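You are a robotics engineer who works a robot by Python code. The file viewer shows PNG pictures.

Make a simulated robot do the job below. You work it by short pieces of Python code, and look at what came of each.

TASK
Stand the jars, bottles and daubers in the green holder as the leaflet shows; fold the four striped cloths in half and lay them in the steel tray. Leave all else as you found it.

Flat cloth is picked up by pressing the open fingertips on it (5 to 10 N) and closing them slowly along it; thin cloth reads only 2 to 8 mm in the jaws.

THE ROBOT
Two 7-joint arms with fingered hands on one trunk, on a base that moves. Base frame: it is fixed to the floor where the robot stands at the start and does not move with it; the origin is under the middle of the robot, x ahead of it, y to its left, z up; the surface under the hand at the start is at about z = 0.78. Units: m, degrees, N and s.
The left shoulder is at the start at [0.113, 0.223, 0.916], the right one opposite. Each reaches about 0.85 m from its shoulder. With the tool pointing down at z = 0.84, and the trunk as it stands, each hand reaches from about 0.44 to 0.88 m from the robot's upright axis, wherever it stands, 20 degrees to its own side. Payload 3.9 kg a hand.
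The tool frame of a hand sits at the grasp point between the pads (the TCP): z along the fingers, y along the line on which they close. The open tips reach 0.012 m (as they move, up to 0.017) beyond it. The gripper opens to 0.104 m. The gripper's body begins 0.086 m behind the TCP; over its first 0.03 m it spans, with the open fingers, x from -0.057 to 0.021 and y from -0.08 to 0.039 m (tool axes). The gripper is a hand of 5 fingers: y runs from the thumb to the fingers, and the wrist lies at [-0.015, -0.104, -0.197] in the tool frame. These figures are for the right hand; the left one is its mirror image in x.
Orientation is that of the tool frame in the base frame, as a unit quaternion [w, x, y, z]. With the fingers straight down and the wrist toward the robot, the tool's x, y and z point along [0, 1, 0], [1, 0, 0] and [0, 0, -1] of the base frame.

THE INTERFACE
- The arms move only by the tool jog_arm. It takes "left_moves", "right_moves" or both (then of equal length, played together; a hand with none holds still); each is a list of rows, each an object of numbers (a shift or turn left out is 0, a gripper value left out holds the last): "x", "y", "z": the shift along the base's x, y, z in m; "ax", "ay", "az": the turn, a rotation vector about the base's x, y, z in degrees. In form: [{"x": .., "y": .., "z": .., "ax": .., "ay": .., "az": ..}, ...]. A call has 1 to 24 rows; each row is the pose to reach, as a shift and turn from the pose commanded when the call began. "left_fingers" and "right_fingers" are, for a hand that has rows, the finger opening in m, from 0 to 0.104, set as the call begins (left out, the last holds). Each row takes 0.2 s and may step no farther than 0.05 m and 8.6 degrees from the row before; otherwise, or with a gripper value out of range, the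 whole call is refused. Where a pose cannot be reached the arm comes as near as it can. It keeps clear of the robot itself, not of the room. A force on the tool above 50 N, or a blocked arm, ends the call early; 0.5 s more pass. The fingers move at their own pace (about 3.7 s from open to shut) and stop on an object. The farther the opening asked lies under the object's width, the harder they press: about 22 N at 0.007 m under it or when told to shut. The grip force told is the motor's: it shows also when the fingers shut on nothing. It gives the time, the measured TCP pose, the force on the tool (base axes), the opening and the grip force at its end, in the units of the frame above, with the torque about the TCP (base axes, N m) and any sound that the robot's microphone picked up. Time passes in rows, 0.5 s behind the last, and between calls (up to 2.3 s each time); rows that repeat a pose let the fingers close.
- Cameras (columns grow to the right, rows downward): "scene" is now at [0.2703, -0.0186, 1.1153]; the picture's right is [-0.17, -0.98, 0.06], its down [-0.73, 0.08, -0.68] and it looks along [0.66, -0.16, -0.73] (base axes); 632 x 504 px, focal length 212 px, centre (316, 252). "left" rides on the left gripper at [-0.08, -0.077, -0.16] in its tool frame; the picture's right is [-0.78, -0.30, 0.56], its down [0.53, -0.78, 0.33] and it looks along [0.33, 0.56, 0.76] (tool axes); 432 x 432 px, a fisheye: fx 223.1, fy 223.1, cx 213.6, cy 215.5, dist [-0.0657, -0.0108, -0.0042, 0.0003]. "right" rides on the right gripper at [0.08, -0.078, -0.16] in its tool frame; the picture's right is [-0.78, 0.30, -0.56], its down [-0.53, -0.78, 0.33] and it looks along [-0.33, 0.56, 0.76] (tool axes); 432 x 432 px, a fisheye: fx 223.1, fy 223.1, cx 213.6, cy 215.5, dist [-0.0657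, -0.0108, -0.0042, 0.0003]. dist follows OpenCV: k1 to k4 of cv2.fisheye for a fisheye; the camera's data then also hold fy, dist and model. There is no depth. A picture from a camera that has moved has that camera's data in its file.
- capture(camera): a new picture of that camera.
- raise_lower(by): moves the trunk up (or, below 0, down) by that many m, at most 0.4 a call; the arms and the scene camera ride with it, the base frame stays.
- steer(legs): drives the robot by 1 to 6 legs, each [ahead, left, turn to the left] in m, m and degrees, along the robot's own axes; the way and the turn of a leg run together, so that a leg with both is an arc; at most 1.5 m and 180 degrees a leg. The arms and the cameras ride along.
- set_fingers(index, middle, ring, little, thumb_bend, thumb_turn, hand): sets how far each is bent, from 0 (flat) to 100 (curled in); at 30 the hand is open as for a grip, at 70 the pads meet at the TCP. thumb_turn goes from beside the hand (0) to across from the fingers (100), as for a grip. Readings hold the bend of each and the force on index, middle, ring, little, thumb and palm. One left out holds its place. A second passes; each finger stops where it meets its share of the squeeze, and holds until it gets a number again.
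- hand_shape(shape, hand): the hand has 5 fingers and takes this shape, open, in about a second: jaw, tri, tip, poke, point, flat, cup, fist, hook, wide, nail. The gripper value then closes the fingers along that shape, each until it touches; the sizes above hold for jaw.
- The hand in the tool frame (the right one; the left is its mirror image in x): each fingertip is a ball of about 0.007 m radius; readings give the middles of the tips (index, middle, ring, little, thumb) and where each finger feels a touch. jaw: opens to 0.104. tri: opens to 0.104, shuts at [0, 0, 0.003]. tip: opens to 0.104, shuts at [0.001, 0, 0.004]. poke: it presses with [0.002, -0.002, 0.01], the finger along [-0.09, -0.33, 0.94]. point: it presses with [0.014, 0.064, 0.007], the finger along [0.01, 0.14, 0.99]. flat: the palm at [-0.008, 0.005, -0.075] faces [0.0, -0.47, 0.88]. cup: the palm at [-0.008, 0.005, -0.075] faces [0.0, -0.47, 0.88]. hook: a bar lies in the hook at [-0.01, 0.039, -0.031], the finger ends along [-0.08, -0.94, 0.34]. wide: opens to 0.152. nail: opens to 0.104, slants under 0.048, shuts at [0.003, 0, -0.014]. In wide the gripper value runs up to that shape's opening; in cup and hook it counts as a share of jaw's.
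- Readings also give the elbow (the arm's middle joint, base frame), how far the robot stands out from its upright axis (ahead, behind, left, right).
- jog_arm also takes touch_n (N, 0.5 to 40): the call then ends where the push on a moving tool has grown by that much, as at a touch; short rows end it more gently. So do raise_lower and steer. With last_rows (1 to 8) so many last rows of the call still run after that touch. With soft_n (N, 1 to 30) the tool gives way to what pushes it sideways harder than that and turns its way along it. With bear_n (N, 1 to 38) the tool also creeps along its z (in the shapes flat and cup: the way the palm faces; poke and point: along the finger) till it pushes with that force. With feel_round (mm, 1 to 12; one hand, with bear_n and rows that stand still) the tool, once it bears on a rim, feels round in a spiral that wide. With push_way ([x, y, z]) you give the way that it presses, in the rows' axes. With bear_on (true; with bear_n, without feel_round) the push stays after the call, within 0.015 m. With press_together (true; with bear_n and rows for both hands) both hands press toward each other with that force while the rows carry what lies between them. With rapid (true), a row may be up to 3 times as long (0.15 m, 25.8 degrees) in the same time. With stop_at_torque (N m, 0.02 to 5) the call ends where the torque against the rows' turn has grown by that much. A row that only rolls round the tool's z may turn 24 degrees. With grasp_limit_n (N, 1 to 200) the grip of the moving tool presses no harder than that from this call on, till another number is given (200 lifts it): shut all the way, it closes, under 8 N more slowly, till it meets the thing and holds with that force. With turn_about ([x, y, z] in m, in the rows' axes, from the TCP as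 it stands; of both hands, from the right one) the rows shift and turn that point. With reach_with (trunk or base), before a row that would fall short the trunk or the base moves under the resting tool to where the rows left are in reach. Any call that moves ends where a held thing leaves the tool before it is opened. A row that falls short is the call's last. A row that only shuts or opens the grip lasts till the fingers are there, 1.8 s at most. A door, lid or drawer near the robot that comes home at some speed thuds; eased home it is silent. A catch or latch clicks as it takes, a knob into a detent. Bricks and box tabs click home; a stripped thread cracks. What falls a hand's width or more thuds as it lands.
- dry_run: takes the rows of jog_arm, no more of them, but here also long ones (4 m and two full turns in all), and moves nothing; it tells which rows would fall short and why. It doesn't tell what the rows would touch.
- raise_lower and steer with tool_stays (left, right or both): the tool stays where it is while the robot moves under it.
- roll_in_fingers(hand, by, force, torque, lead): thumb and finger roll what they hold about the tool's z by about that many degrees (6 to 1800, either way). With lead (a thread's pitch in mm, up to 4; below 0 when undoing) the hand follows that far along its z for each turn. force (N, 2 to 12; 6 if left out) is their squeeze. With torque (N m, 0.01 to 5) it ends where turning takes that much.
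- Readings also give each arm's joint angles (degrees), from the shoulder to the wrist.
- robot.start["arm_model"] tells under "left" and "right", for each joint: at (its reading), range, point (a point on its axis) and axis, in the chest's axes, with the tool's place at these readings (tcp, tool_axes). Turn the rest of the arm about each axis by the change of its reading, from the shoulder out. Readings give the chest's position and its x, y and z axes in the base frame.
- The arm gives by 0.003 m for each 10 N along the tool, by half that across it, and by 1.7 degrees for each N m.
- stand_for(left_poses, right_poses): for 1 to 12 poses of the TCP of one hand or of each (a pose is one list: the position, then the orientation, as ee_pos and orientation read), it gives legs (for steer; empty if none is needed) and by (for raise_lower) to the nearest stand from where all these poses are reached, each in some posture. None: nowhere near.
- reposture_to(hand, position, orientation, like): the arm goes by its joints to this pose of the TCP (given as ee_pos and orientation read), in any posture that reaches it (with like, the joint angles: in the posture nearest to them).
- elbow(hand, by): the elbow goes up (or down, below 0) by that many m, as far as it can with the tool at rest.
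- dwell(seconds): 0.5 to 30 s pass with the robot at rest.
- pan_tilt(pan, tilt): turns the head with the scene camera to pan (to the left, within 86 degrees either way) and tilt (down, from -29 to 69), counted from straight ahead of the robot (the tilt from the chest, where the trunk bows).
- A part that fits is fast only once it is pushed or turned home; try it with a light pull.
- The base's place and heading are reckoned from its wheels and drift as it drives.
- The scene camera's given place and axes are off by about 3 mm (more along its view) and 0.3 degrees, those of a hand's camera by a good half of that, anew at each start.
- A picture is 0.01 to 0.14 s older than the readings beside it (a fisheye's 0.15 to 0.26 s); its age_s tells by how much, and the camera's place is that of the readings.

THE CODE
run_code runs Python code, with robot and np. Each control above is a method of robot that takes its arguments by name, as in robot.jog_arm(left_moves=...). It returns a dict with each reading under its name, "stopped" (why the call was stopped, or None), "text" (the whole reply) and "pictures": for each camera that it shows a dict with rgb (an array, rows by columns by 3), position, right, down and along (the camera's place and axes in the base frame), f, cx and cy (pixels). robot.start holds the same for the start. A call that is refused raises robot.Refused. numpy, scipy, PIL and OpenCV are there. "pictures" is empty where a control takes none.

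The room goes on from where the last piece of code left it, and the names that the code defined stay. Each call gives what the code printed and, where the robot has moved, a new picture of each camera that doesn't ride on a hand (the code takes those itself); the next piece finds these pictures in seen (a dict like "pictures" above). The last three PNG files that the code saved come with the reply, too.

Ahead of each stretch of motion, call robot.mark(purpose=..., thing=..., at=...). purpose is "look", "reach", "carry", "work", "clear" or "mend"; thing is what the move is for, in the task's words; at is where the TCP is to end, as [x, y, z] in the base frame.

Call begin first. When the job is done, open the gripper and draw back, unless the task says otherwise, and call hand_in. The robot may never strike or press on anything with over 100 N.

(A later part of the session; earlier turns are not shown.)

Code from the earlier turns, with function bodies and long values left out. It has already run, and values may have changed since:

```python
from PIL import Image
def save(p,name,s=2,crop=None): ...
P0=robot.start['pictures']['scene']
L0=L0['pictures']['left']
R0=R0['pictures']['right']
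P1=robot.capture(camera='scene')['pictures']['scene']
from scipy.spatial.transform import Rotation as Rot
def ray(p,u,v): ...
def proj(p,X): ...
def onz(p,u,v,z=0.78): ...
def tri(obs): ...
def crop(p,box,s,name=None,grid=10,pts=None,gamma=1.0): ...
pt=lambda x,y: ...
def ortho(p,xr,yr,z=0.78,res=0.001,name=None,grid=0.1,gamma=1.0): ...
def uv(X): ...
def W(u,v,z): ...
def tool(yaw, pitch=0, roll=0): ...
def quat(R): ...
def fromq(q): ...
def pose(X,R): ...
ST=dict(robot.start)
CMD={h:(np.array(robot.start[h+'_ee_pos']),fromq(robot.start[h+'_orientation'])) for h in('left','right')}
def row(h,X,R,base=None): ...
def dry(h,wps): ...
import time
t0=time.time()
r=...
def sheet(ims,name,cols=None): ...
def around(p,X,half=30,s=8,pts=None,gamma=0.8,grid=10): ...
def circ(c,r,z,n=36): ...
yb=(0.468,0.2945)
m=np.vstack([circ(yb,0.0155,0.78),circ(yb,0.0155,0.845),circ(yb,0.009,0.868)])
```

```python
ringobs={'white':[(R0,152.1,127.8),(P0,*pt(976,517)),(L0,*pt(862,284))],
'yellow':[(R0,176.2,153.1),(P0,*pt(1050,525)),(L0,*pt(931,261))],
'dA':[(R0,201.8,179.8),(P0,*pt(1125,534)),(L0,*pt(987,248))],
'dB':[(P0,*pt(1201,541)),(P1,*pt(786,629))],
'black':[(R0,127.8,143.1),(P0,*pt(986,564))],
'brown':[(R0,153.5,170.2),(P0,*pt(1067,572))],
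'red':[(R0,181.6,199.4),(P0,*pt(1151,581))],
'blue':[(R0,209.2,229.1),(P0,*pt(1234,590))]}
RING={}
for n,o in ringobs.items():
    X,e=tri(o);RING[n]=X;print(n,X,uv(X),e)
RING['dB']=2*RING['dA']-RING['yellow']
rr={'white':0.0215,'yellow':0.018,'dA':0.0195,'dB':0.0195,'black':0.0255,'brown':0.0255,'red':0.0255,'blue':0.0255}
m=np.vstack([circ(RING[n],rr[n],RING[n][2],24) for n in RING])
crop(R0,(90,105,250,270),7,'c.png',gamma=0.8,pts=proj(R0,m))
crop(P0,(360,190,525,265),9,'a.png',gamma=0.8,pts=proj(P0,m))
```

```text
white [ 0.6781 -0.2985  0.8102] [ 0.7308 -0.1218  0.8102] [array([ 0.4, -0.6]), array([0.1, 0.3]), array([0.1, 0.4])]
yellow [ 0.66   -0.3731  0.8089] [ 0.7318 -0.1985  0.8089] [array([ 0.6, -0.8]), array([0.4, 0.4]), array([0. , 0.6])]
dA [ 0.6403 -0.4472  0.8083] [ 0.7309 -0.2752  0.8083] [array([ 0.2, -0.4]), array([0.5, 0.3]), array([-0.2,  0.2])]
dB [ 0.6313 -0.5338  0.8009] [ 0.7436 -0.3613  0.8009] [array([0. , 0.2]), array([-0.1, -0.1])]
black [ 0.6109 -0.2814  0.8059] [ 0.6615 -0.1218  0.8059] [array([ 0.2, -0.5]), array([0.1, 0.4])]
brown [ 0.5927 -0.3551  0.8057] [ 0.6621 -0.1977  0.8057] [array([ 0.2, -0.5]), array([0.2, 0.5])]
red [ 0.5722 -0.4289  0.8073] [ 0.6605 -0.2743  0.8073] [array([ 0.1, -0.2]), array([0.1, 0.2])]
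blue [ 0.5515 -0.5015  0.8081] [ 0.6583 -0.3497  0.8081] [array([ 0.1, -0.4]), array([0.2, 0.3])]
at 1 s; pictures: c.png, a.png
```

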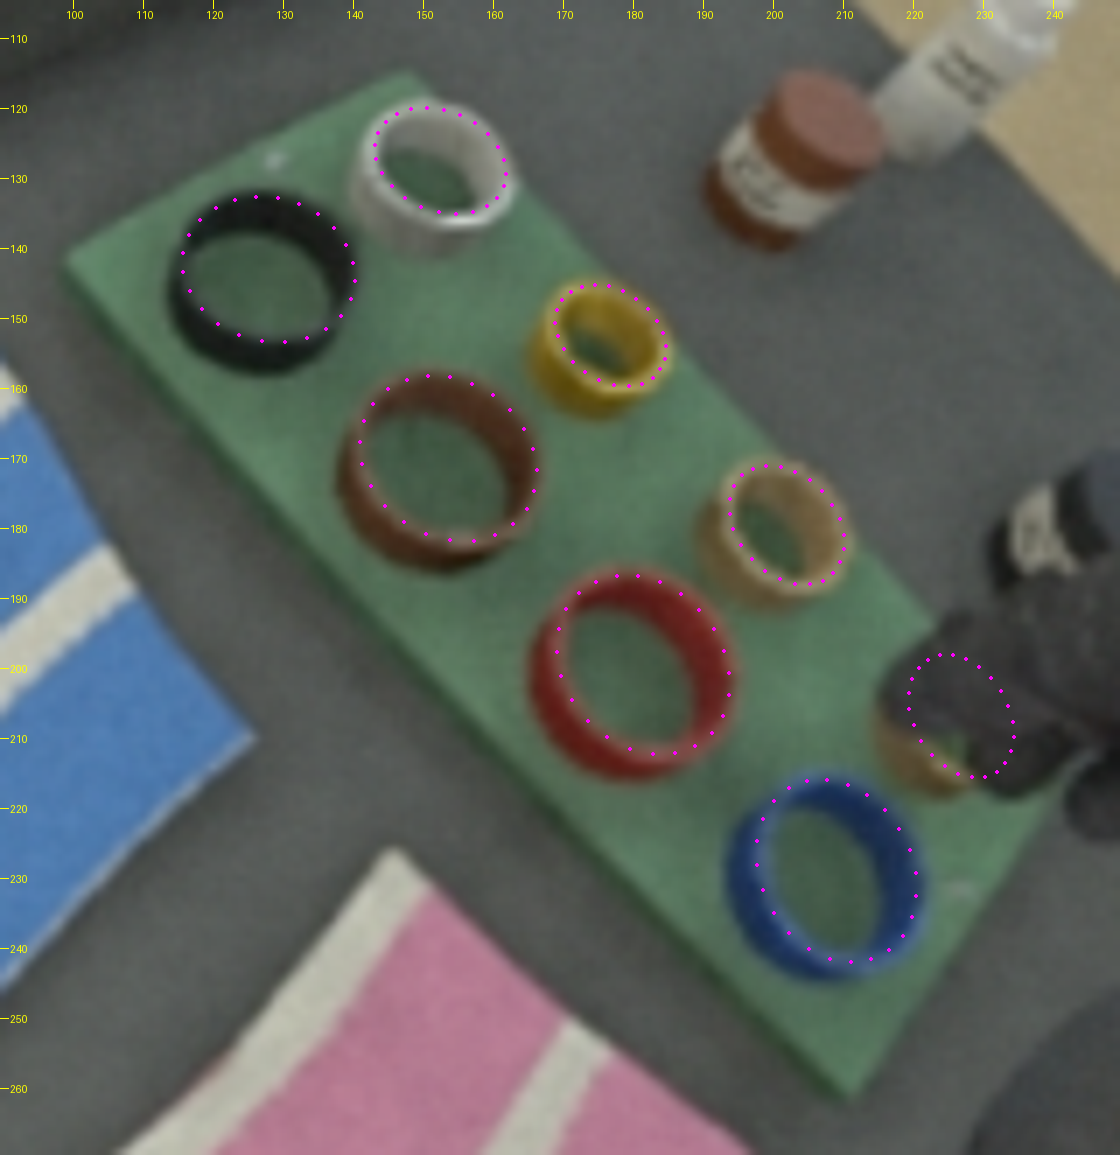

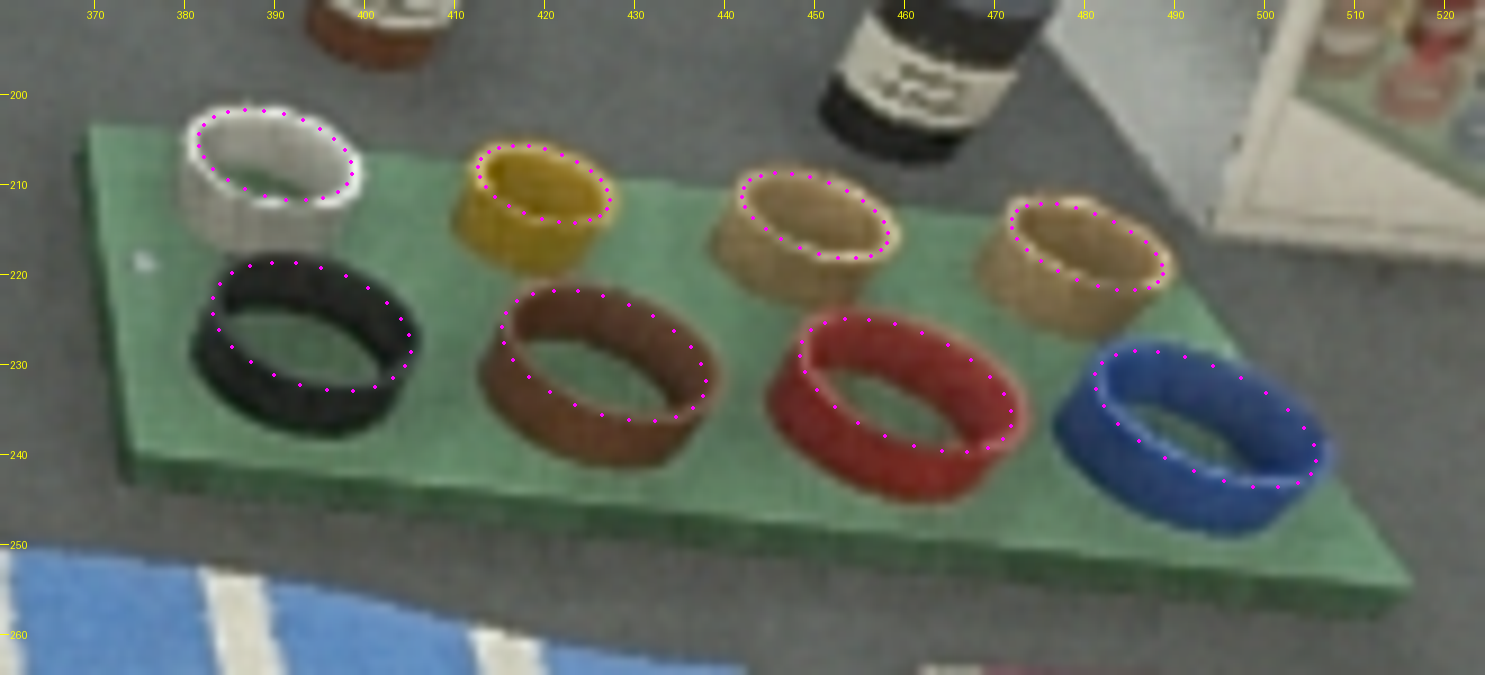

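```python
from scipy.spatial.transform import Slerp
S=dict(robot.start)
def upd(r):
    for k,v in r.items():
        if k not in('pictures','text'): S[k]=v
    return r
def cur(h): return np.array(S[h+'_ee_pos'],float),fromq(S[h+'_orientation'])
def dense(start,wps,blend=0.04):
    P=[np.array(start[0],float)]+[np.array(w[0],float) for w in wps];Rs=[start[1]]+[w[1] for w in wps]
    n=len(P);sl=Slerp(np.arange(n),Rot.concatenate(Rs))
    L=[np.linalg.norm(P[i+1]-P[i]) for i in range(n-1)]
    lin=lambda s:(lambda i:P[i]+(P[i+1]-P[i])*(s-i))(min(int(s),n-2))
    ss=np.linspace(0,n-1,200*(n-1)+1);X=np.array([lin(s) for s in ss])
    for i in range(1,n-1):
        b=wps[i-1][2] if len(wps[i-1])>2 else blend
        if b<=0 or L[i-1]<1e-6 or L[i]<1e-6: continue
        a=min(b/L[i-1],0.5);c=min(b/L[i],0.5);A=lin(i-a);C=lin(i+c)
        for j,s in enumerate(ss):
            if i-a<=s<=i+c:
                t=0.5*(s-(i-a))/a if s<i else 0.5+0.5*(s-i)/c
                X[j]=(1-t)**2*A+2*t*(1-t)*P[i]+t*t*C
    return X,sl(ss)
def cost(X,R,step,ang):
    d=np.linalg.norm(np.diff(X,axis=0),axis=1)/step;a=np.degrees((R[1:]*R[:-1].inv()).magnitude())/ang
    return np.concatenate([[0],np.cumsum(np.maximum(d,a)+1e-9)])
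def prof(n,ease):
    w=np.ones(n)
    if ease and n>=3:
        w[0]=0.6;w[-1]=0.4
        if n>=5: w[-2]=0.75
    return np.cumsum(w)/w.sum(),w.sum()
def plan(hw,step=0.042,ang=7.8,ease=True,nmin=1,blend=0.04):
    D={h:dense(cur(h),w,blend) for h,w in hw.items()};C={h:cost(*D[h],step,ang) for h in hw}
    need=max(c[-1] for c in C.values());n=nmin
    while prof(n,ease)[1]<need: n+=1
    f=prof(n,ease)[0];out={}
    for h in hw:
        idx=np.clip(np.searchsorted(C[h],f*C[h][-1]-1e-9),0,len(C[h])-1);idx[-1]=len(C[h])-1
        out[h]=[(D[h][0][i],D[h][1][int(i)]) for i in idx]
    return out
def rowsof(pl): return {h+'_moves':[row(h,X,R,cur(h)) for X,R in pl[h]] for h in pl}
def brief(r,hs=('left','right')):
    print('t',r.get('time'),'stopped:',r.get('stopped'))
    for h in hs:
        print(' ',h,'pos',r[h+'_ee_pos'],'F',r[h+'_contact_force'],'open',r[h+'_opening'],'grip',r[h+'_grasp_force'],'ff',r[h+'_finger forces'],'elbow',r[h+'_elbow'],'q',r[h+'_joint angles'])
    known=set(robot.start.keys())
    for k,v in r.items():
        if k not in known: print('  ',k,':',v)
def check(pl):
    n=len(next(iter(pl.values())))
    if n>24:
        idx=sorted(set(np.linspace(0,n-1,24).round().astype(int)));pl={h:[pl[h][i] for i in idx] for h in pl}
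    r=robot.dry_run(**rowsof(pl));return r['text'].startswith('every row'),'\n'.join(l for l in r['text'].split('\n') if 'fingertips' not in l)
def go(hw,step=0.042,ang=7.8,ease=True,nmin=1,blend=0.04,hold=0,force=False,quiet=False,**kw):
    pl=plan(hw,step,ang,ease,nmin,blend)
    if hold: pl={h:pl[h]+[pl[h][-1]]*hold for h in pl}
    ok,t=check(pl)
    if not ok:
        print('DRY:',t)
        if not force: raise RuntimeError('not in reach')
    n=len(next(iter(pl.values())));nc=(n+23)//24;m=-(-n//nc)
    for i in range(0,n,m):
        r=upd(robot.jog_arm(**rowsof({h:pl[h][i:i+m] for h in pl}),**kw))
        if r['stopped']: break
    if not quiet: brief(r,list(hw))
    return r
def fingers(h,w,n=1,**kw):
    r=upd(robot.jog_arm(**{h+'_moves':[{}]*n,h+'_fingers':w},**kw));brief(r,[h]);return r
def cap(c): return robot.capture(camera=c)['pictures'][c]
upd(robot.start)
Ry=tool(-14)
yb=np.array([0.468,0.295,0.])
off=lambda h,R:R.apply([0.002 if h=='left' else -0.002,0,0])*[1,1,0]
G=yb+[0,0,0.839]-off('left',Ry)
robot.mark(purpose="reach",thing="yellow bottle",at=G.tolist())
r=go({'left':[(G+[0,0,0.095],Ry),(G,Ry)]},left_fingers=0.06,blend=0.045)
L1=cap('left')
def bottle(c,z0=0.78,r=0.015,h=0.069,rc=0.009,H=0.087): return np.vstack([circ(c,r,z0),circ(c,r,z0+h),circ(c,rc,z0+H)])
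print(r['left_fingertips'])
crop(L1,(120,160,330,370),5,'a.png',gamma=0.8,pts=proj(L1,bottle(yb)))
```

```text
t 4.7 stopped: None
  left pos [0.4663, 0.2938, 0.8403] F [-0.1, 0.0, 0.1] open 0.0605 grip 0.1 ff [0.1, 0.0, 0.0, 0.0, 0.1, 0.0] elbow [0.174, 0.545, 0.936] q [124.7, 82.2, -76.9, 130.2, 87.1, -78.3, 36.2]
   left joints allow a turn about the tool's z of : [200.0, -140.0]
[[-0.0058, 0.0365, 0.004], [0.011, 0.0367, 0.0039], [0.0272, 0.038, 0.0002], [0.0418, 0.0409, -0.0122], [-0.0001, -0.0379, 0.0031]]
at 5 s; pictures: scene, a.png
```

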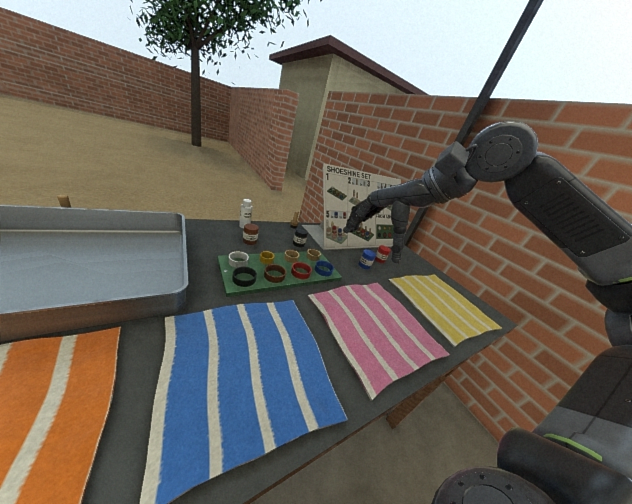

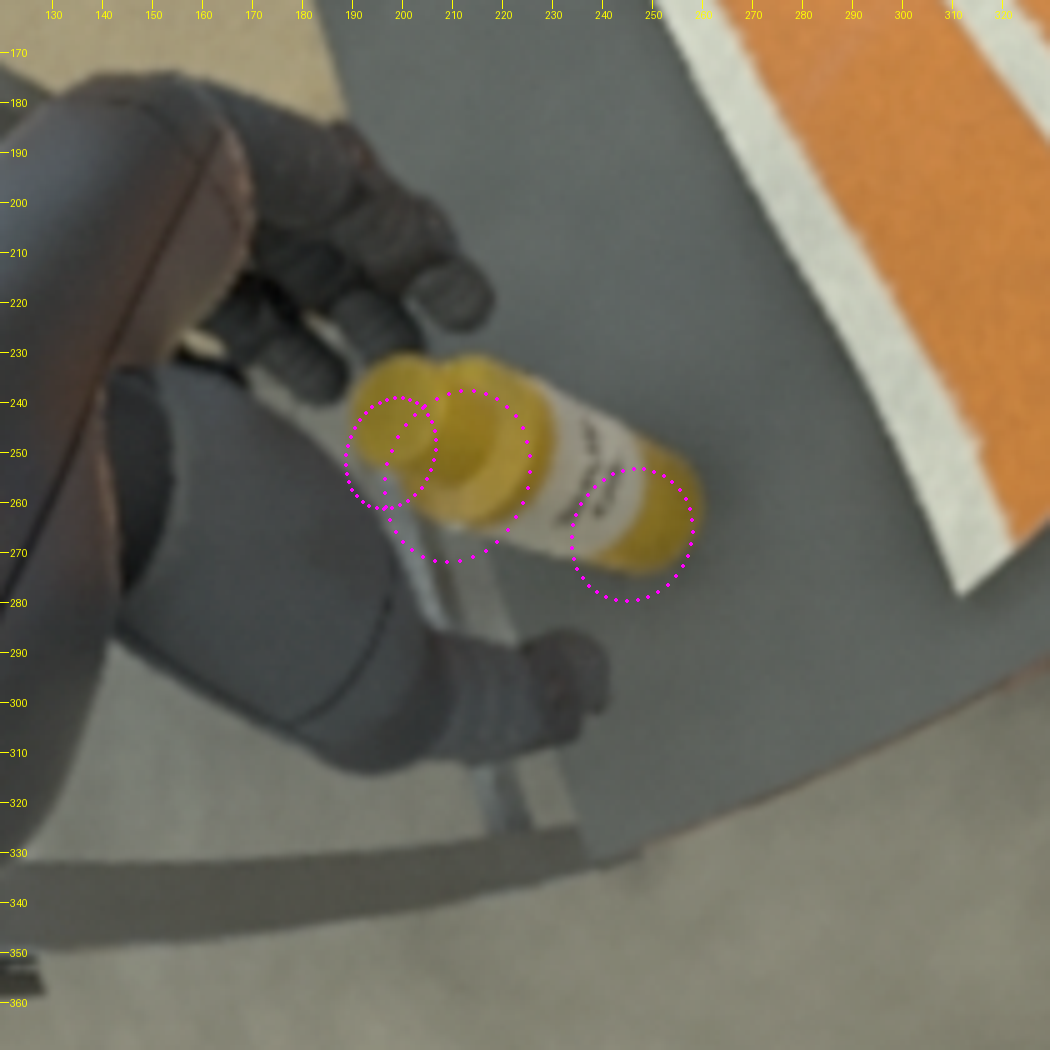

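```python
from scipy.optimize import least_squares
def refresh():
    r=robot.dry_run(left_moves=[{}]);return r
L1=cap('left');print({k:v for k,v in L1.items() if k!='rgb'})
def tipsW(h): X,R=cur(h);return X+R.apply(np.array(S[h+'_fingertips']))
def ballpts(p,C,r=0.007,n=16):
    o=[]
    for c in np.atleast_2d(C):
        d=c-p['position'];d/=np.linalg.norm(d);a=np.cross(d,[0,0,1.]);a/=np.linalg.norm(a);b=np.cross(d,a)
        o+=[c+r*(np.cos(t)*a+np.sin(t)*b) for t in np.linspace(0,2*np.pi,n,endpoint=False)]
    return np.array(o)
X,R=cur('left');print(R.inv().apply(L1['position']-X),S['left_orientation'])
top=onz(L1,199,241.5,0.867);print(top)
crop(L1,(170,200,280,320),9,'a.png',gamma=0.7,pts=proj(L1,np.vstack([ballpts(L1,tipsW('left')),bottle(top)])))
```

```text
{'position': array([0.3716, 0.2346, 1.0012]), 'right': array([-0.4735, -0.685 , -0.5537]), 'down': array([-0.626 ,  0.704 , -0.3355]), 'along': array([ 0.6196,  0.1878, -0.7621]), 'f': 223.1, 'cx': 213.6, 'cy': 215.5, 'fy': 223.1, 'dist': array([-0.0657, -0.0108, -0.0042,  0.0003]), 'model': 'fisheye', 'age_s': 0.19}
[-0.0809 -0.0774 -0.1607] [0.002, 0.787, 0.616, -0.001]
[0.4729 0.29   0.867 ]
at 5 s; pictures: a.png
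```

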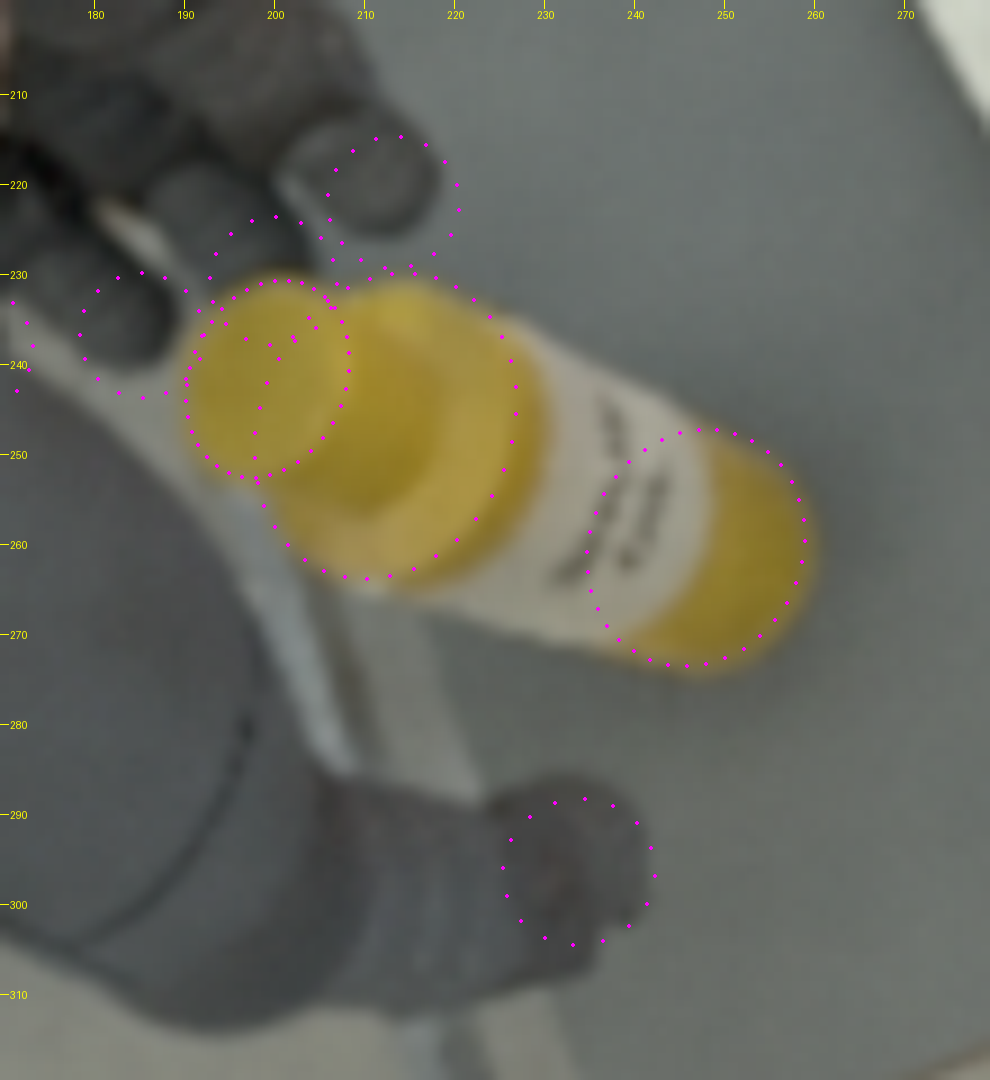

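```python
CORR={'left':np.array([0.00175,0.0024,0.]),'right':np.zeros(3),'scene':np.zeros(3)}
def fix(p,c):
    p=dict(p);k=CORR[c];p['pos0']=p.get('pos0',p['position']);p['position']=p['pos0']+k[0]*p['right']+k[1]*p['down']+k[2]*p['along'];return p
def cap(c): return fix(robot.capture(camera=c)['pictures'][c],c)
L1=fix(L1,'left');top=onz(L1,199,241.8,0.867);print(top)
G=np.array([top[0],top[1],0.839])-off('left',Ry)
robot.mark(purpose="reach",thing="yellow bottle",at=G.tolist())
r=go({'left':[(G,Ry)]},hold=6,left_fingers=0.022,grasp_limit_n=12)
print(r['left_fingertips'])
L2=cap('left')
crop(L2,(170,200,280,320),9,'a.png',gamma=0.7,pts=proj(L2,np.vstack([ballpts(L2,tipsW('left')),bottle(top)])))
```

```text
[0.469  0.2899 0.867 ]
t 6.6 stopped: None
  left pos [0.4689, 0.2881, 0.839] F [0.0, 0.1, 0.0] open 0.0227 grip 2.5 ff [1.8, 0.6, 0.0, 0.0, 2.5, 0.1] elbow [0.181, 0.544, 0.937] q [124.4, 81.0, -77.0, 130.3, 86.4, -78.3, 37.4]
   left_mean force : [0.0, 0.22, 0.03]
   left_touch : [[-0.0043, 0.0132, 0.0035], [0.0081, 0.0116, 0.0043], None, None, [-0.0005, -0.0138, 0.0033]]
   right_mean force : [0.09, 0.02, 0.05]
   left joints allow a turn about the tool's z of : [200.0, -140.0]
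[[-0.0059, 0.0178, 0.0046], [0.0112, 0.0181, 0.0044], [0.0262, 0.0126, 0.0001], [0.0428, 0.015, -0.0125], [0.0004, -0.0197, 0.0026]]
at 7 s; pictures: scene, a.png
```

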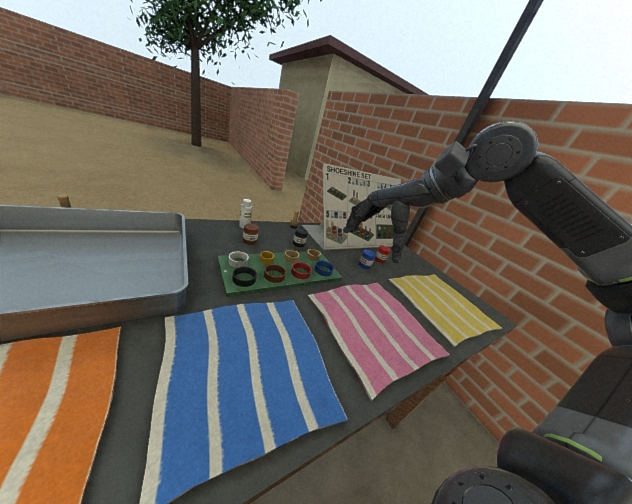

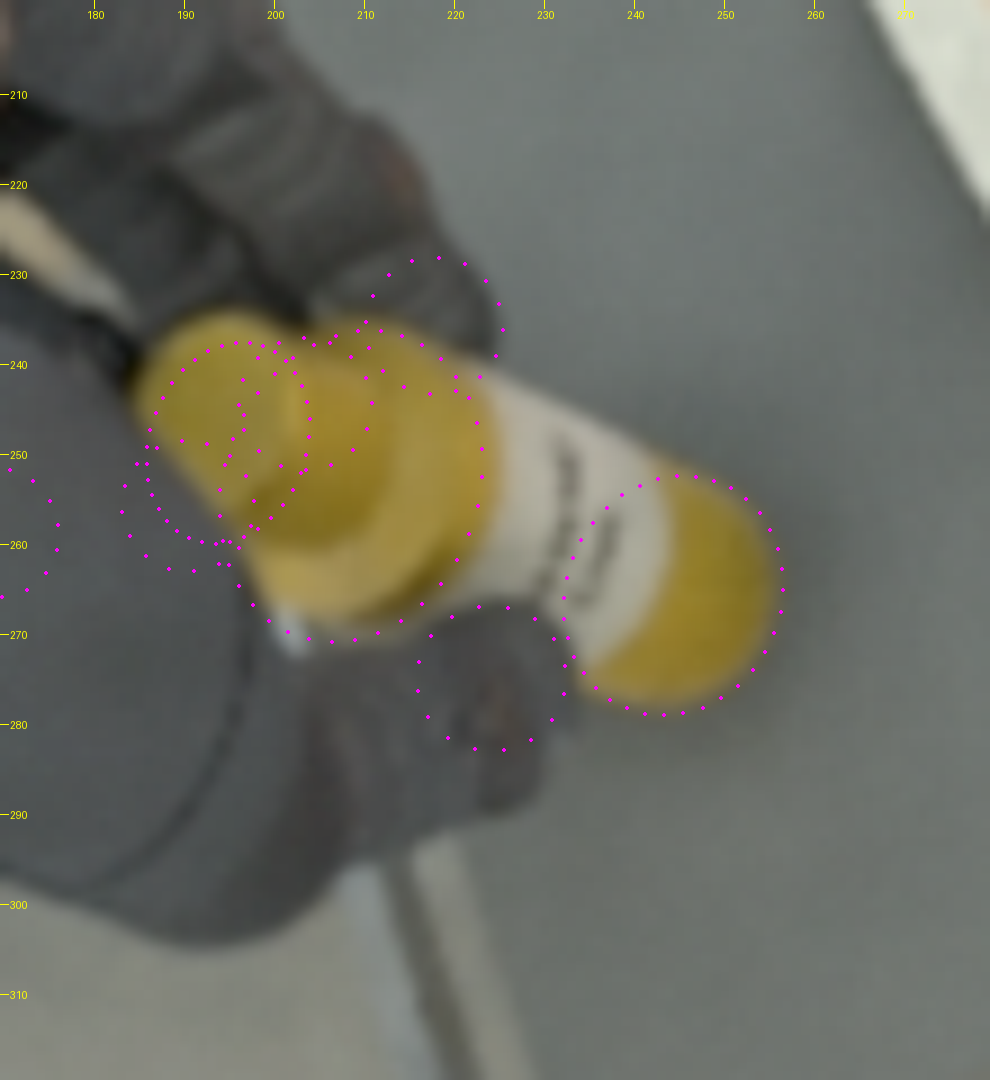

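```python
X,R=cur('left')
robot.mark(purpose="carry",thing="yellow bottle",at=[0.52,0.16,0.99])
pl=plan({'left':[(X+[0,0,0.05],R),(np.array([0.52,0.16,0.89]),tool(-20))]})
pl['left']=[(X,R)]*3+pl['left']
print(check(pl))
r=upd(robot.jog_arm(**rowsof(pl),left_fingers=0.01));brief(r,['left'])
if not r['stopped'] and r['left_grasp_force']>5:
    r=upd(robot.raise_lower(by=0.1));brief(r);print(r['chest position'],r['chest axes'],r['trunk travel left (down, up)'],r['stands out'])
L3=cap('left');save(L3,'a.png',2.5)
```

```text
(True, 'every row is in reach')
t 9.2 stopped: None
  left pos [0.5196, 0.1596, 0.8898] F [-0.1, 0.0, -0.4] open 0.0195 grip 11.3 ff [6.9, 3.0, 0.0, 0.0, 9.8, 0.1] elbow [0.311, 0.473, 0.996] q [132.1, 53.0, -80.2, 118.6, 86.5, -82.2, 47.8]
   left_touch : [[-0.0037, 0.0131, 0.0036], [0.0083, 0.0117, 0.0042], None, None, [-0.0011, -0.0132, 0.003]]
   left joints allow a turn about the tool's z of : [190.0, -160.0]
t 11.0 stopped: None
  left pos [0.5212, 0.1591, 0.9884] F [0.0, 0.2, -0.5] open 0.0203 grip 9.1 ff [4.6, 2.8, 0.0, 0.1, 7.5, 0.1] elbow [0.309, 0.439, 1.03] q [95.7, 44.0, -55.0, 110.1, 72.1, -93.9, 38.9]
  right pos [0.4208, -0.4351, 1.0778] F [0.2, 0.2, 0.1] open 0.1037 grip 0.1 ff [0.1, 0.1, 0.0, 0.0, 0.0, 0.0] elbow [0.048, -0.528, 1.159] q [26.6, 110.5, 12.7, 105.4, 106.4, -76.5, 19.3]
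   left_touch : [[-0.0056, 0.013, 0.004], [0.008, 0.0128, 0.0036], None, None, [0.0008, -0.0141, 0.0029]]
[0.0248, -0.0011, 1.0459] [[0.983, 0.0002, -0.1838], [-0.0001, 1.0, 0.001], [0.1838, -0.001, 0.983]] [-0.165, 0.226] [0.58, 0.43, 0.52, 0.6]
at 11 s; pictures: scene, a.png
```

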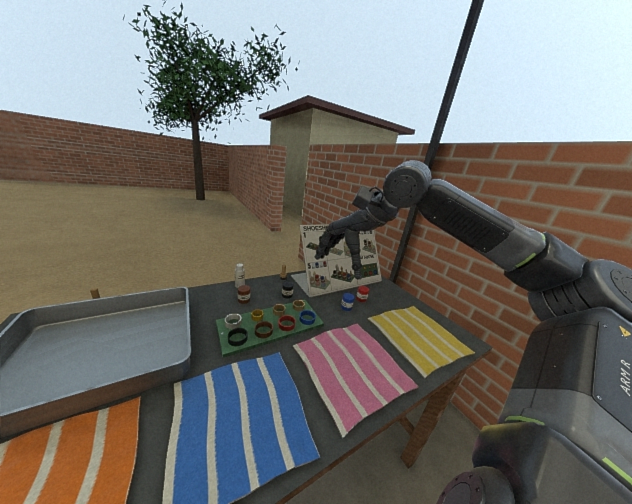

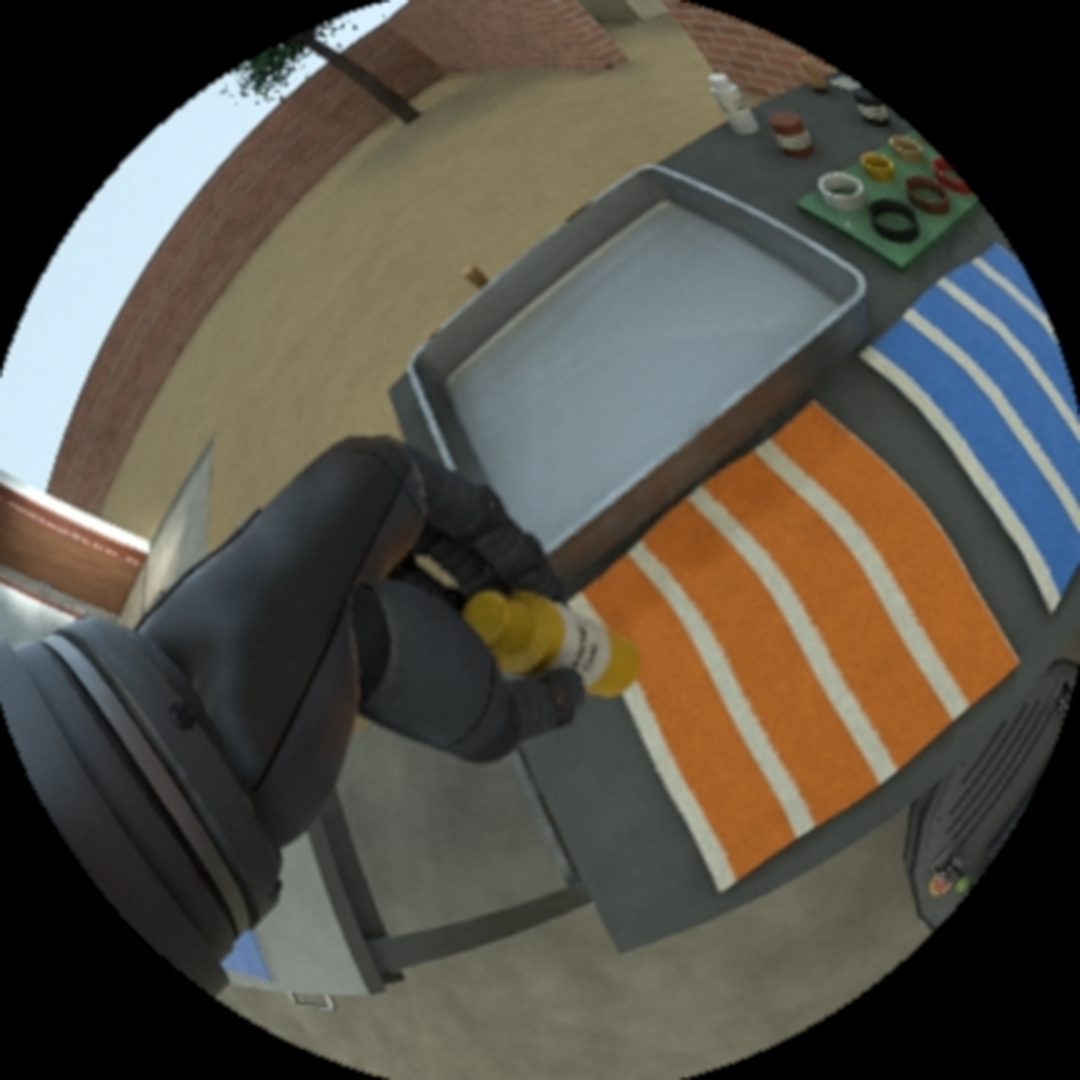

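```python
P2=cap('scene')
robot.mark(purpose="look",thing="green holder",at=list(S['left_ee_pos']))
r=upd(robot.pan_tilt(pan=-8,tilt=52))
P3=cap('scene');print({k:v for k,v in P3.items() if k!='rgb'})
save(P3,'a.png',2.2)
crop(P2,(295,218,390,302),12,'b.png',grid=0,gamma=0.8)
for x in (0.12,0.09,0.06,0.03):
    ok=[]
    for yaw,pitch in [(135,30),(135,60),(180,30),(160,60),(180,60),(150,10)]:
        q=robot.stand_for(right_poses=[pose((x,0,0.77),tool(yaw,pitch))])
        ok.append((q.get('legs'),q.get('by')))
    print(x,[ (len(a) if a is not None else None,b) for a,b in ok])
```

```text
{'position': array([ 0.1543, -0.0116,  1.2296]), 'right': array([-0.1361, -0.9904,  0.0244]), 'down': array([-0.8801,  0.1095, -0.4619]), 'along': array([ 0.4548, -0.0843, -0.8866]), 'f': 211.8, 'cx': 316.0, 'cy': 252.0, 'age_s': 0.067, 'pos0': array([ 0.1543, -0.0116,  1.2296])}
0.12 [(0, 0.0), (0, 0.0), (0, 0.0), (0, 0.0), (0, 0.0), (0, 0.0)]
0.09 [(0, 0.1), (0, 0.0), (0, 0.1), (0, 0.0), (0, 0.0), (0, 0.1)]
0.06 [(0, 0.1), (0, 0.1), (1, 0.0), (0, 0.1), (1, 0.0), (1, 0.0)]
0.03 [(1, 0.0), (1, 0.0), (1, 0.0), (1, 0.0), (1, 0.0), (0, 0.2)]
at 12 s; pictures: scene, a.png, b.png
```

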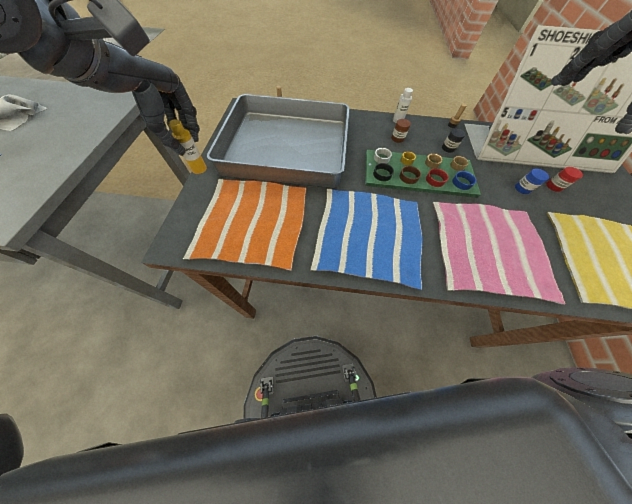

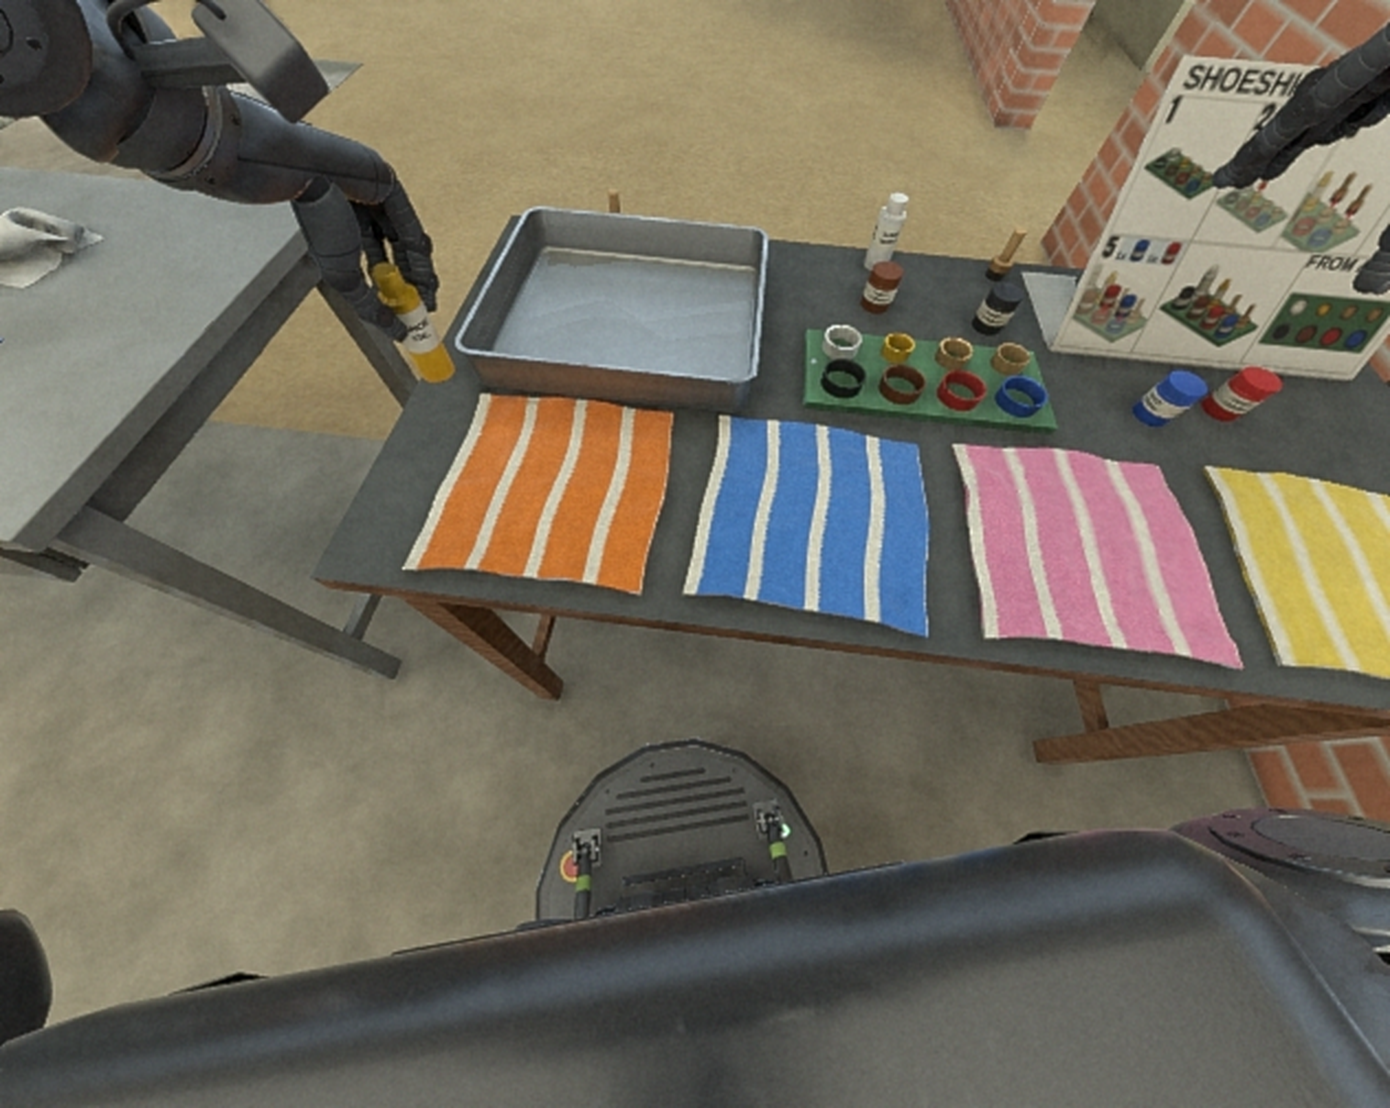

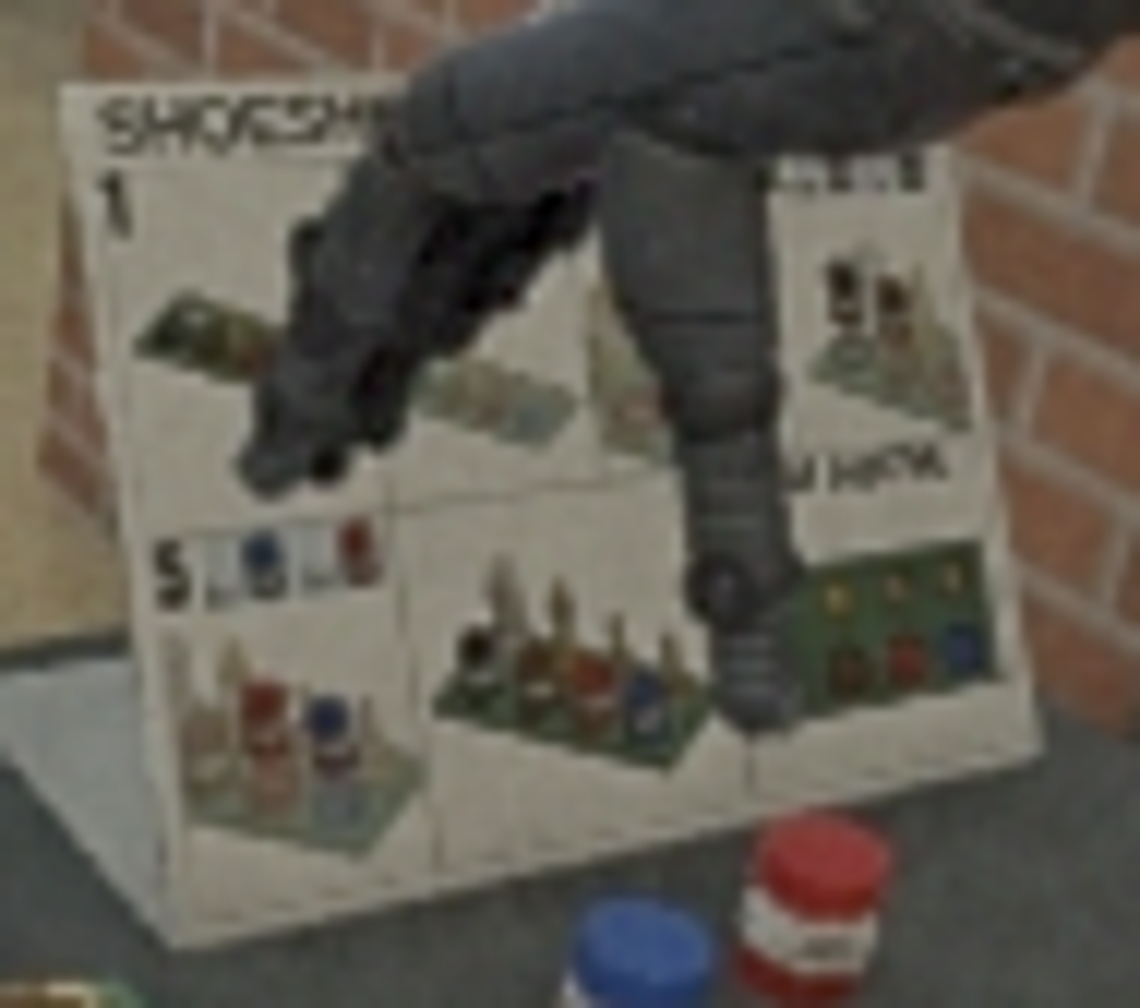

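```python
p22=lambda x,y:(x/2.2-.5,y/2.2-.5)
L0f=fix(L0,'left')
for n,o in {'d2top':[(L0f,*pt(456,272)),(R0,*pt(356,88)),(P3,*p22(614,191)),(L3,*pt(470,272))],
 'd1top':[(P0,*pt(1165,407)),(R0,*pt(700,406)),(P3,*p22(1020,233))],
 'wtop':[(P0,*pt(1019,368)),(R0,*pt(600,258)),(P3,*p22(899,199))],
 'leafTL':[(P0,*pt(1346,221)),(R0,*pt(865,365)),(P3,*p22(1184,57))],
 'leafBL':[(P0,*pt(1238,540)),(P1,*pt(809,622)),(P3,*p22(1055,349))],
 'redtop':[(P0,*pt(1540,579)),(P3,*p22(1260,379))],'bluetop':[(P0,*pt(1452,582)),(P3,*p22(1187,384))],
 'blacktop':[(P0,*pt(1170,470)),(P3,*p22(1007,292))],'browntop':[(P0,*pt(1018,445)),(R0,*pt(520,304)),(P3,*p22(886,272))]}.items():
    X,e=tri(o);print(n,uv(X),e)
print('tray rim',[uv(onz(P3,*p22(*q),0.84)) for q in [(614,212),(700,221),(560,207),(458,345),(600,363),(762,300),(490,275)]])
def virt(stand):
    u,v,hd=stand;p=W(u,v,0);x0,y0,h0=S['robot x, y, heading']
    Rr=Rot.from_euler('z',h0-(hd-14.3),degrees=True)
    return lambda X,R:(Rr.apply(np.array(X)-p)+[x0,y0,0],Rr*R)
def T(yaw,pitch=0,roll=0): return tool(yaw-14.3,pitch,roll)
def vdry(stand,h,wps):
    f=virt(stand);r=dry_(h,[f(W(*X),R) for X,R in wps]);return '\n'.join(l for l in r['text'].split('\n') if 'fingertips' not in l)
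def dry_(h,wps): return robot.dry_run(**{h+'_moves':[row(h,X,R,cur(h)) for X,R in wps]})
print(T(0,0,25).as_matrix())
B=(0.21,-0.15,0)
print(vdry(B,'left',[((0.731,-0.198,0.95),T(-25)),((0.731,-0.198,0.847),T(-25)),((0.731,-0.198,0.93),T(-25)),((0.962,0.229,0.91),T(15)),((0.962,0.229,0.835),T(15)),((0.962,0.229,0.93),T(15)),((0.731,-0.275,0.95),T(-25)),((0.731,-0.275,0.84),T(-25))]))
print(vdry(B,'right',[((0.965,-0.191,0.95),T(15)),((0.965,-0.191,0.845),T(15)),((0.965,-0.191,0.92),T(15))]))
for ro in(25,-25): print(ro,vdry(B,'right',[((0.92,-0.33,0.95),T(-10,0,ro)),((0.967,-0.388,0.835),T(-10,0,ro)),((0.92,-0.33,0.95),T(-10,0,ro)),((0.731,-0.351,0.84),T(0,0,ro))]))
```

```text
d2top [0.9729 0.2378 0.8433] [array([-1.1,  0.5]), array([ 0.6, -0.2]), array([0.6, 0.6]), array([0.3, 0.1])]
d1top [ 0.9668 -0.3872  0.842 ] [array([-0.4,  1. ]), array([-0. , -0.5]), array([ 0.8, -0.7])]
wtop [ 0.9673 -0.191   0.8721] [array([-0.2,  0.5]), array([-0.2,  0.1]), array([ 0.3, -0.8])]
leafTL [ 0.9386 -0.4336  1.0413] [array([-0.3,  0.6]), array([-0.2, -0.2]), array([ 0.7, -0.8])]
leafBL [ 0.7918 -0.438   0.7767] [array([-0.7, -0.3]), array([ 0.9, -0.1]), array([-0.8,  0.2])]
redtop [ 0.6841 -0.619   0.8385] [array([-0. , -0.6]), array([-0.2,  0.6])]
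bluetop [ 0.6655 -0.5263  0.8372] [array([-0. , -0.1]), array([-0. ,  0.1])]
blacktop [ 0.8261 -0.3434  0.8332] [array([0. , 0.1]), array([-0. , -0.1])]
browntop [ 0.8564 -0.1815  0.8289] [array([-0.6,  0.2]), array([-0.3,  0. ]), array([ 0.7, -0.4])]
tray rim [array([0.9241, 0.2308, 0.84  ]), array([0.9206, 0.0989, 0.84  ]), array([0.9245, 0.3143, 0.84  ]), array([0.6046, 0.3592, 0.84  ]), array([0.5981, 0.1836, 0.84  ]), array([ 0.7461, -0.0031,  0.84  ]), array([0.7445, 0.3649, 0.84  ])]
[[ 0.2239  0.969   0.1044]
 [ 0.8782 -0.247   0.4095]
 [ 0.4226  0.     -0.9063]]
every row is in reach
right hand would fall short: row 1, 2, 3 (row 1: joint 2 at its end (1 is at the shoulder); short by 0.153 m and 4.0 degrees; another posture of the arm reaches the last pose; with reach_with the robot looks for a place from which the rows are in reach)
25 right hand would fall short: row 2 (row 2: joint 1, 2 at its end (1 is at the shoulder); short by 0.022 m and 0.0 degrees; another posture of the arm reaches the last pose; with reach_with the robot looks for a place from which the rows are in reach)
-25 right hand would fall short: row 1, 2, 3, 4 (row 1: joint 2 at its end (1 is at the shoulder); short by 0.092 m and 6.0 degrees; another posture of the arm reaches the last pose; with reach_with the robot looks for a place from which the rows are in reach)
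at 12 s; pictures: scene
```

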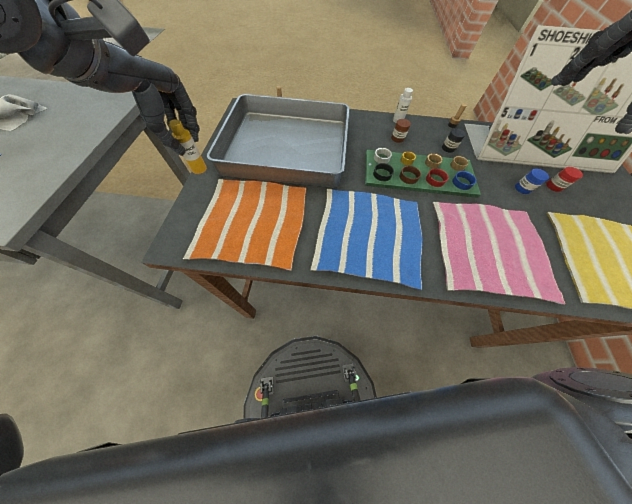

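```python
AM=robot.start['arm_model']
def chest():
    return np.array(S['chest position']),np.array(S['chest axes']).T
def fk(h,q,ch=None):
    m=AM[h];Rm=np.eye(3);t=np.zeros(3);pts=[]
    for i in range(7):
        p=np.array(m['point'][i]);pts.append(Rm@p+t)
        Ri=Rot.from_rotvec(np.array(m['axis'][i])/np.linalg.norm(m['axis'][i])*np.radians(q[i]-m['at'][i])).as_matrix()
        t=t+Rm@(p-Ri@p);Rm=Rm@Ri
    c,A=ch or chest()
    return c+A@(Rm@np.array(m['tcp'])+t),Rot.from_matrix(A@Rm@np.array(m['tool_axes']).T),np.array([c+A@p for p in pts])
for h in('left','right'):
    X,R,pts=fk(h,S[h+'_joint angles']);print(X,S[h+'_ee_pos'],np.degrees((R*cur(h)[1].inv()).magnitude()),pts[3])
def ik(h,X,R,q0,w=0.0004,ch=None):
    lo,hi=np.array(AM[h]['range']).T
    def f(q):
        x,r,_=fk(h,q,ch);return np.concatenate([(x-X)*10,(r*R.inv()).as_rotvec()*2,w*(q-q0)])
    s=least_squares(f,np.clip(q0,lo+3,hi-3),bounds=(lo+2,hi-2));x,r,p=fk(h,s.x,ch)
    return s.x.round(0),round(float(np.linalg.norm(x-X)),4),round(float(np.degrees((r*R.inv()).magnitude())),1),p[3].round(3)
f=virt(B)
qn=np.array([95,44,-55,110,72,-90,39.])
print('mirror',fk('right',S['left_joint angles'])[0])
for X,R in [((0.965,-0.191,0.95),T(15)),((0.965,-0.191,0.845),T(15)),((0.967,-0.388,0.835),T(-10,0,-25)),((0.731,-0.351,0.84),T(0,0,-25)),((0.731,-0.122,0.85),T(25)),((0.684,-0.619,0.825),T(-15)),((0.66,-0.35,0.83),T(0)),((0.66,-0.122,0.83),T(30)),((0.70,-0.36,1.0),T(10))]:
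    print(X,ik('right',*f(W(*X),R),qn))
for via in [[((0.45,-0.40,0.95),tool(10))],[((0.5,-0.25,0.98),tool(15))],[((0.5,-0.45,0.9),tool(0))]]:
    r=dry_('right',via+[f(W(0.965,-0.191,0.95),T(15)),f(W(0.965,-0.191,0.845),T(15))]);print(r['text'].split('\n')[0])
```

```text
[0.5183 0.1607 0.9911] [0.5201, 0.159, 0.9899] 0.19910891121625934 [0.3086 0.4395 1.0306]
[ 0.4172 -0.4334  1.0811] [0.4195, -0.4351, 1.0793] 0.1298786767232671 [ 0.0461 -0.5273  1.1596]
mirror [ 0.5181 -0.1595  0.9914]
(0.965, -0.191, 0.95) (array([105.,   0., -65.,  30.,  62., -70.,  13.]), 0.0002, 0.1, array([ 0.387, -0.205,  1.072]))
(0.965, -0.191, 0.845) (array([ 94.,   4., -68.,  37.,  58., -62.,  18.]), 0.0001, 0.0, array([ 0.388, -0.224,  1.01 ]))
(0.967, -0.388, 0.835) (array([ 96.,  12., -81.,  40.,  40., -75.,  34.]), 0.0001, 0.0, array([ 0.385, -0.272,  1.016]))
(0.731, -0.351, 0.84) (array([  87.,   40.,  -77.,  117.,   39., -106.,   57.]), 0.0, 0.0, array([ 0.319, -0.418,  0.983]))
(0.731, -0.122, 0.85) (array([ 85.,  20., -71., 105.,  49., -85.,  53.]), 0.0, 0.0, array([ 0.367, -0.316,  0.964]))
(0.684, -0.619, 0.825) (array([ 79.,  91., -72., 112.,  64., -58.,  44.]), 0.0, 0.0, array([ 0.078, -0.55 ,  1.04 ]))
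(0.66, -0.35, 0.83) (array([ 74.,  58., -63., 134.,  48., -89.,  68.]), 0.0, 0.0, array([ 0.233, -0.492,  0.965]))
(0.66, -0.122, 0.83) (array([ 81.,  22., -72., 119.,  47., -88.,  58.]), 0.0, 0.0, array([ 0.356, -0.33 ,  0.943]))
(0.7, -0.36, 1.0) (array([ 97.,  53., -53., 117.,  74., -98.,  47.]), 0.0, 0.0, array([ 0.271, -0.475,  1.038]))
right hand would fall short: row 2, 3 (row 2: joint 1, 2 at its end (1 is at the shoulder); short by 0.138 m and 1.0 degrees; another posture of the arm reaches the last pose; with reach_with the robot looks for a place from which the rows are in reach)
right hand would fall short: row 2, 3 (row 2: joint 2 at its end (1 is at the shoulder); short by 0.141 m and 0.0 degrees; another posture of the arm reaches the last pose; with reach_with the robot looks for a place from which the rows are in reach)
right hand would fall short: row 2, 3 (row 2: joint 1, 2 at its end (1 is at the shoulder); short by 0.145 m and 4.0 degrees; another posture of the arm reaches the last pose; with reach_with the robot looks for a place from which the rows are in reach)
at 12 s; pictures: scene
```

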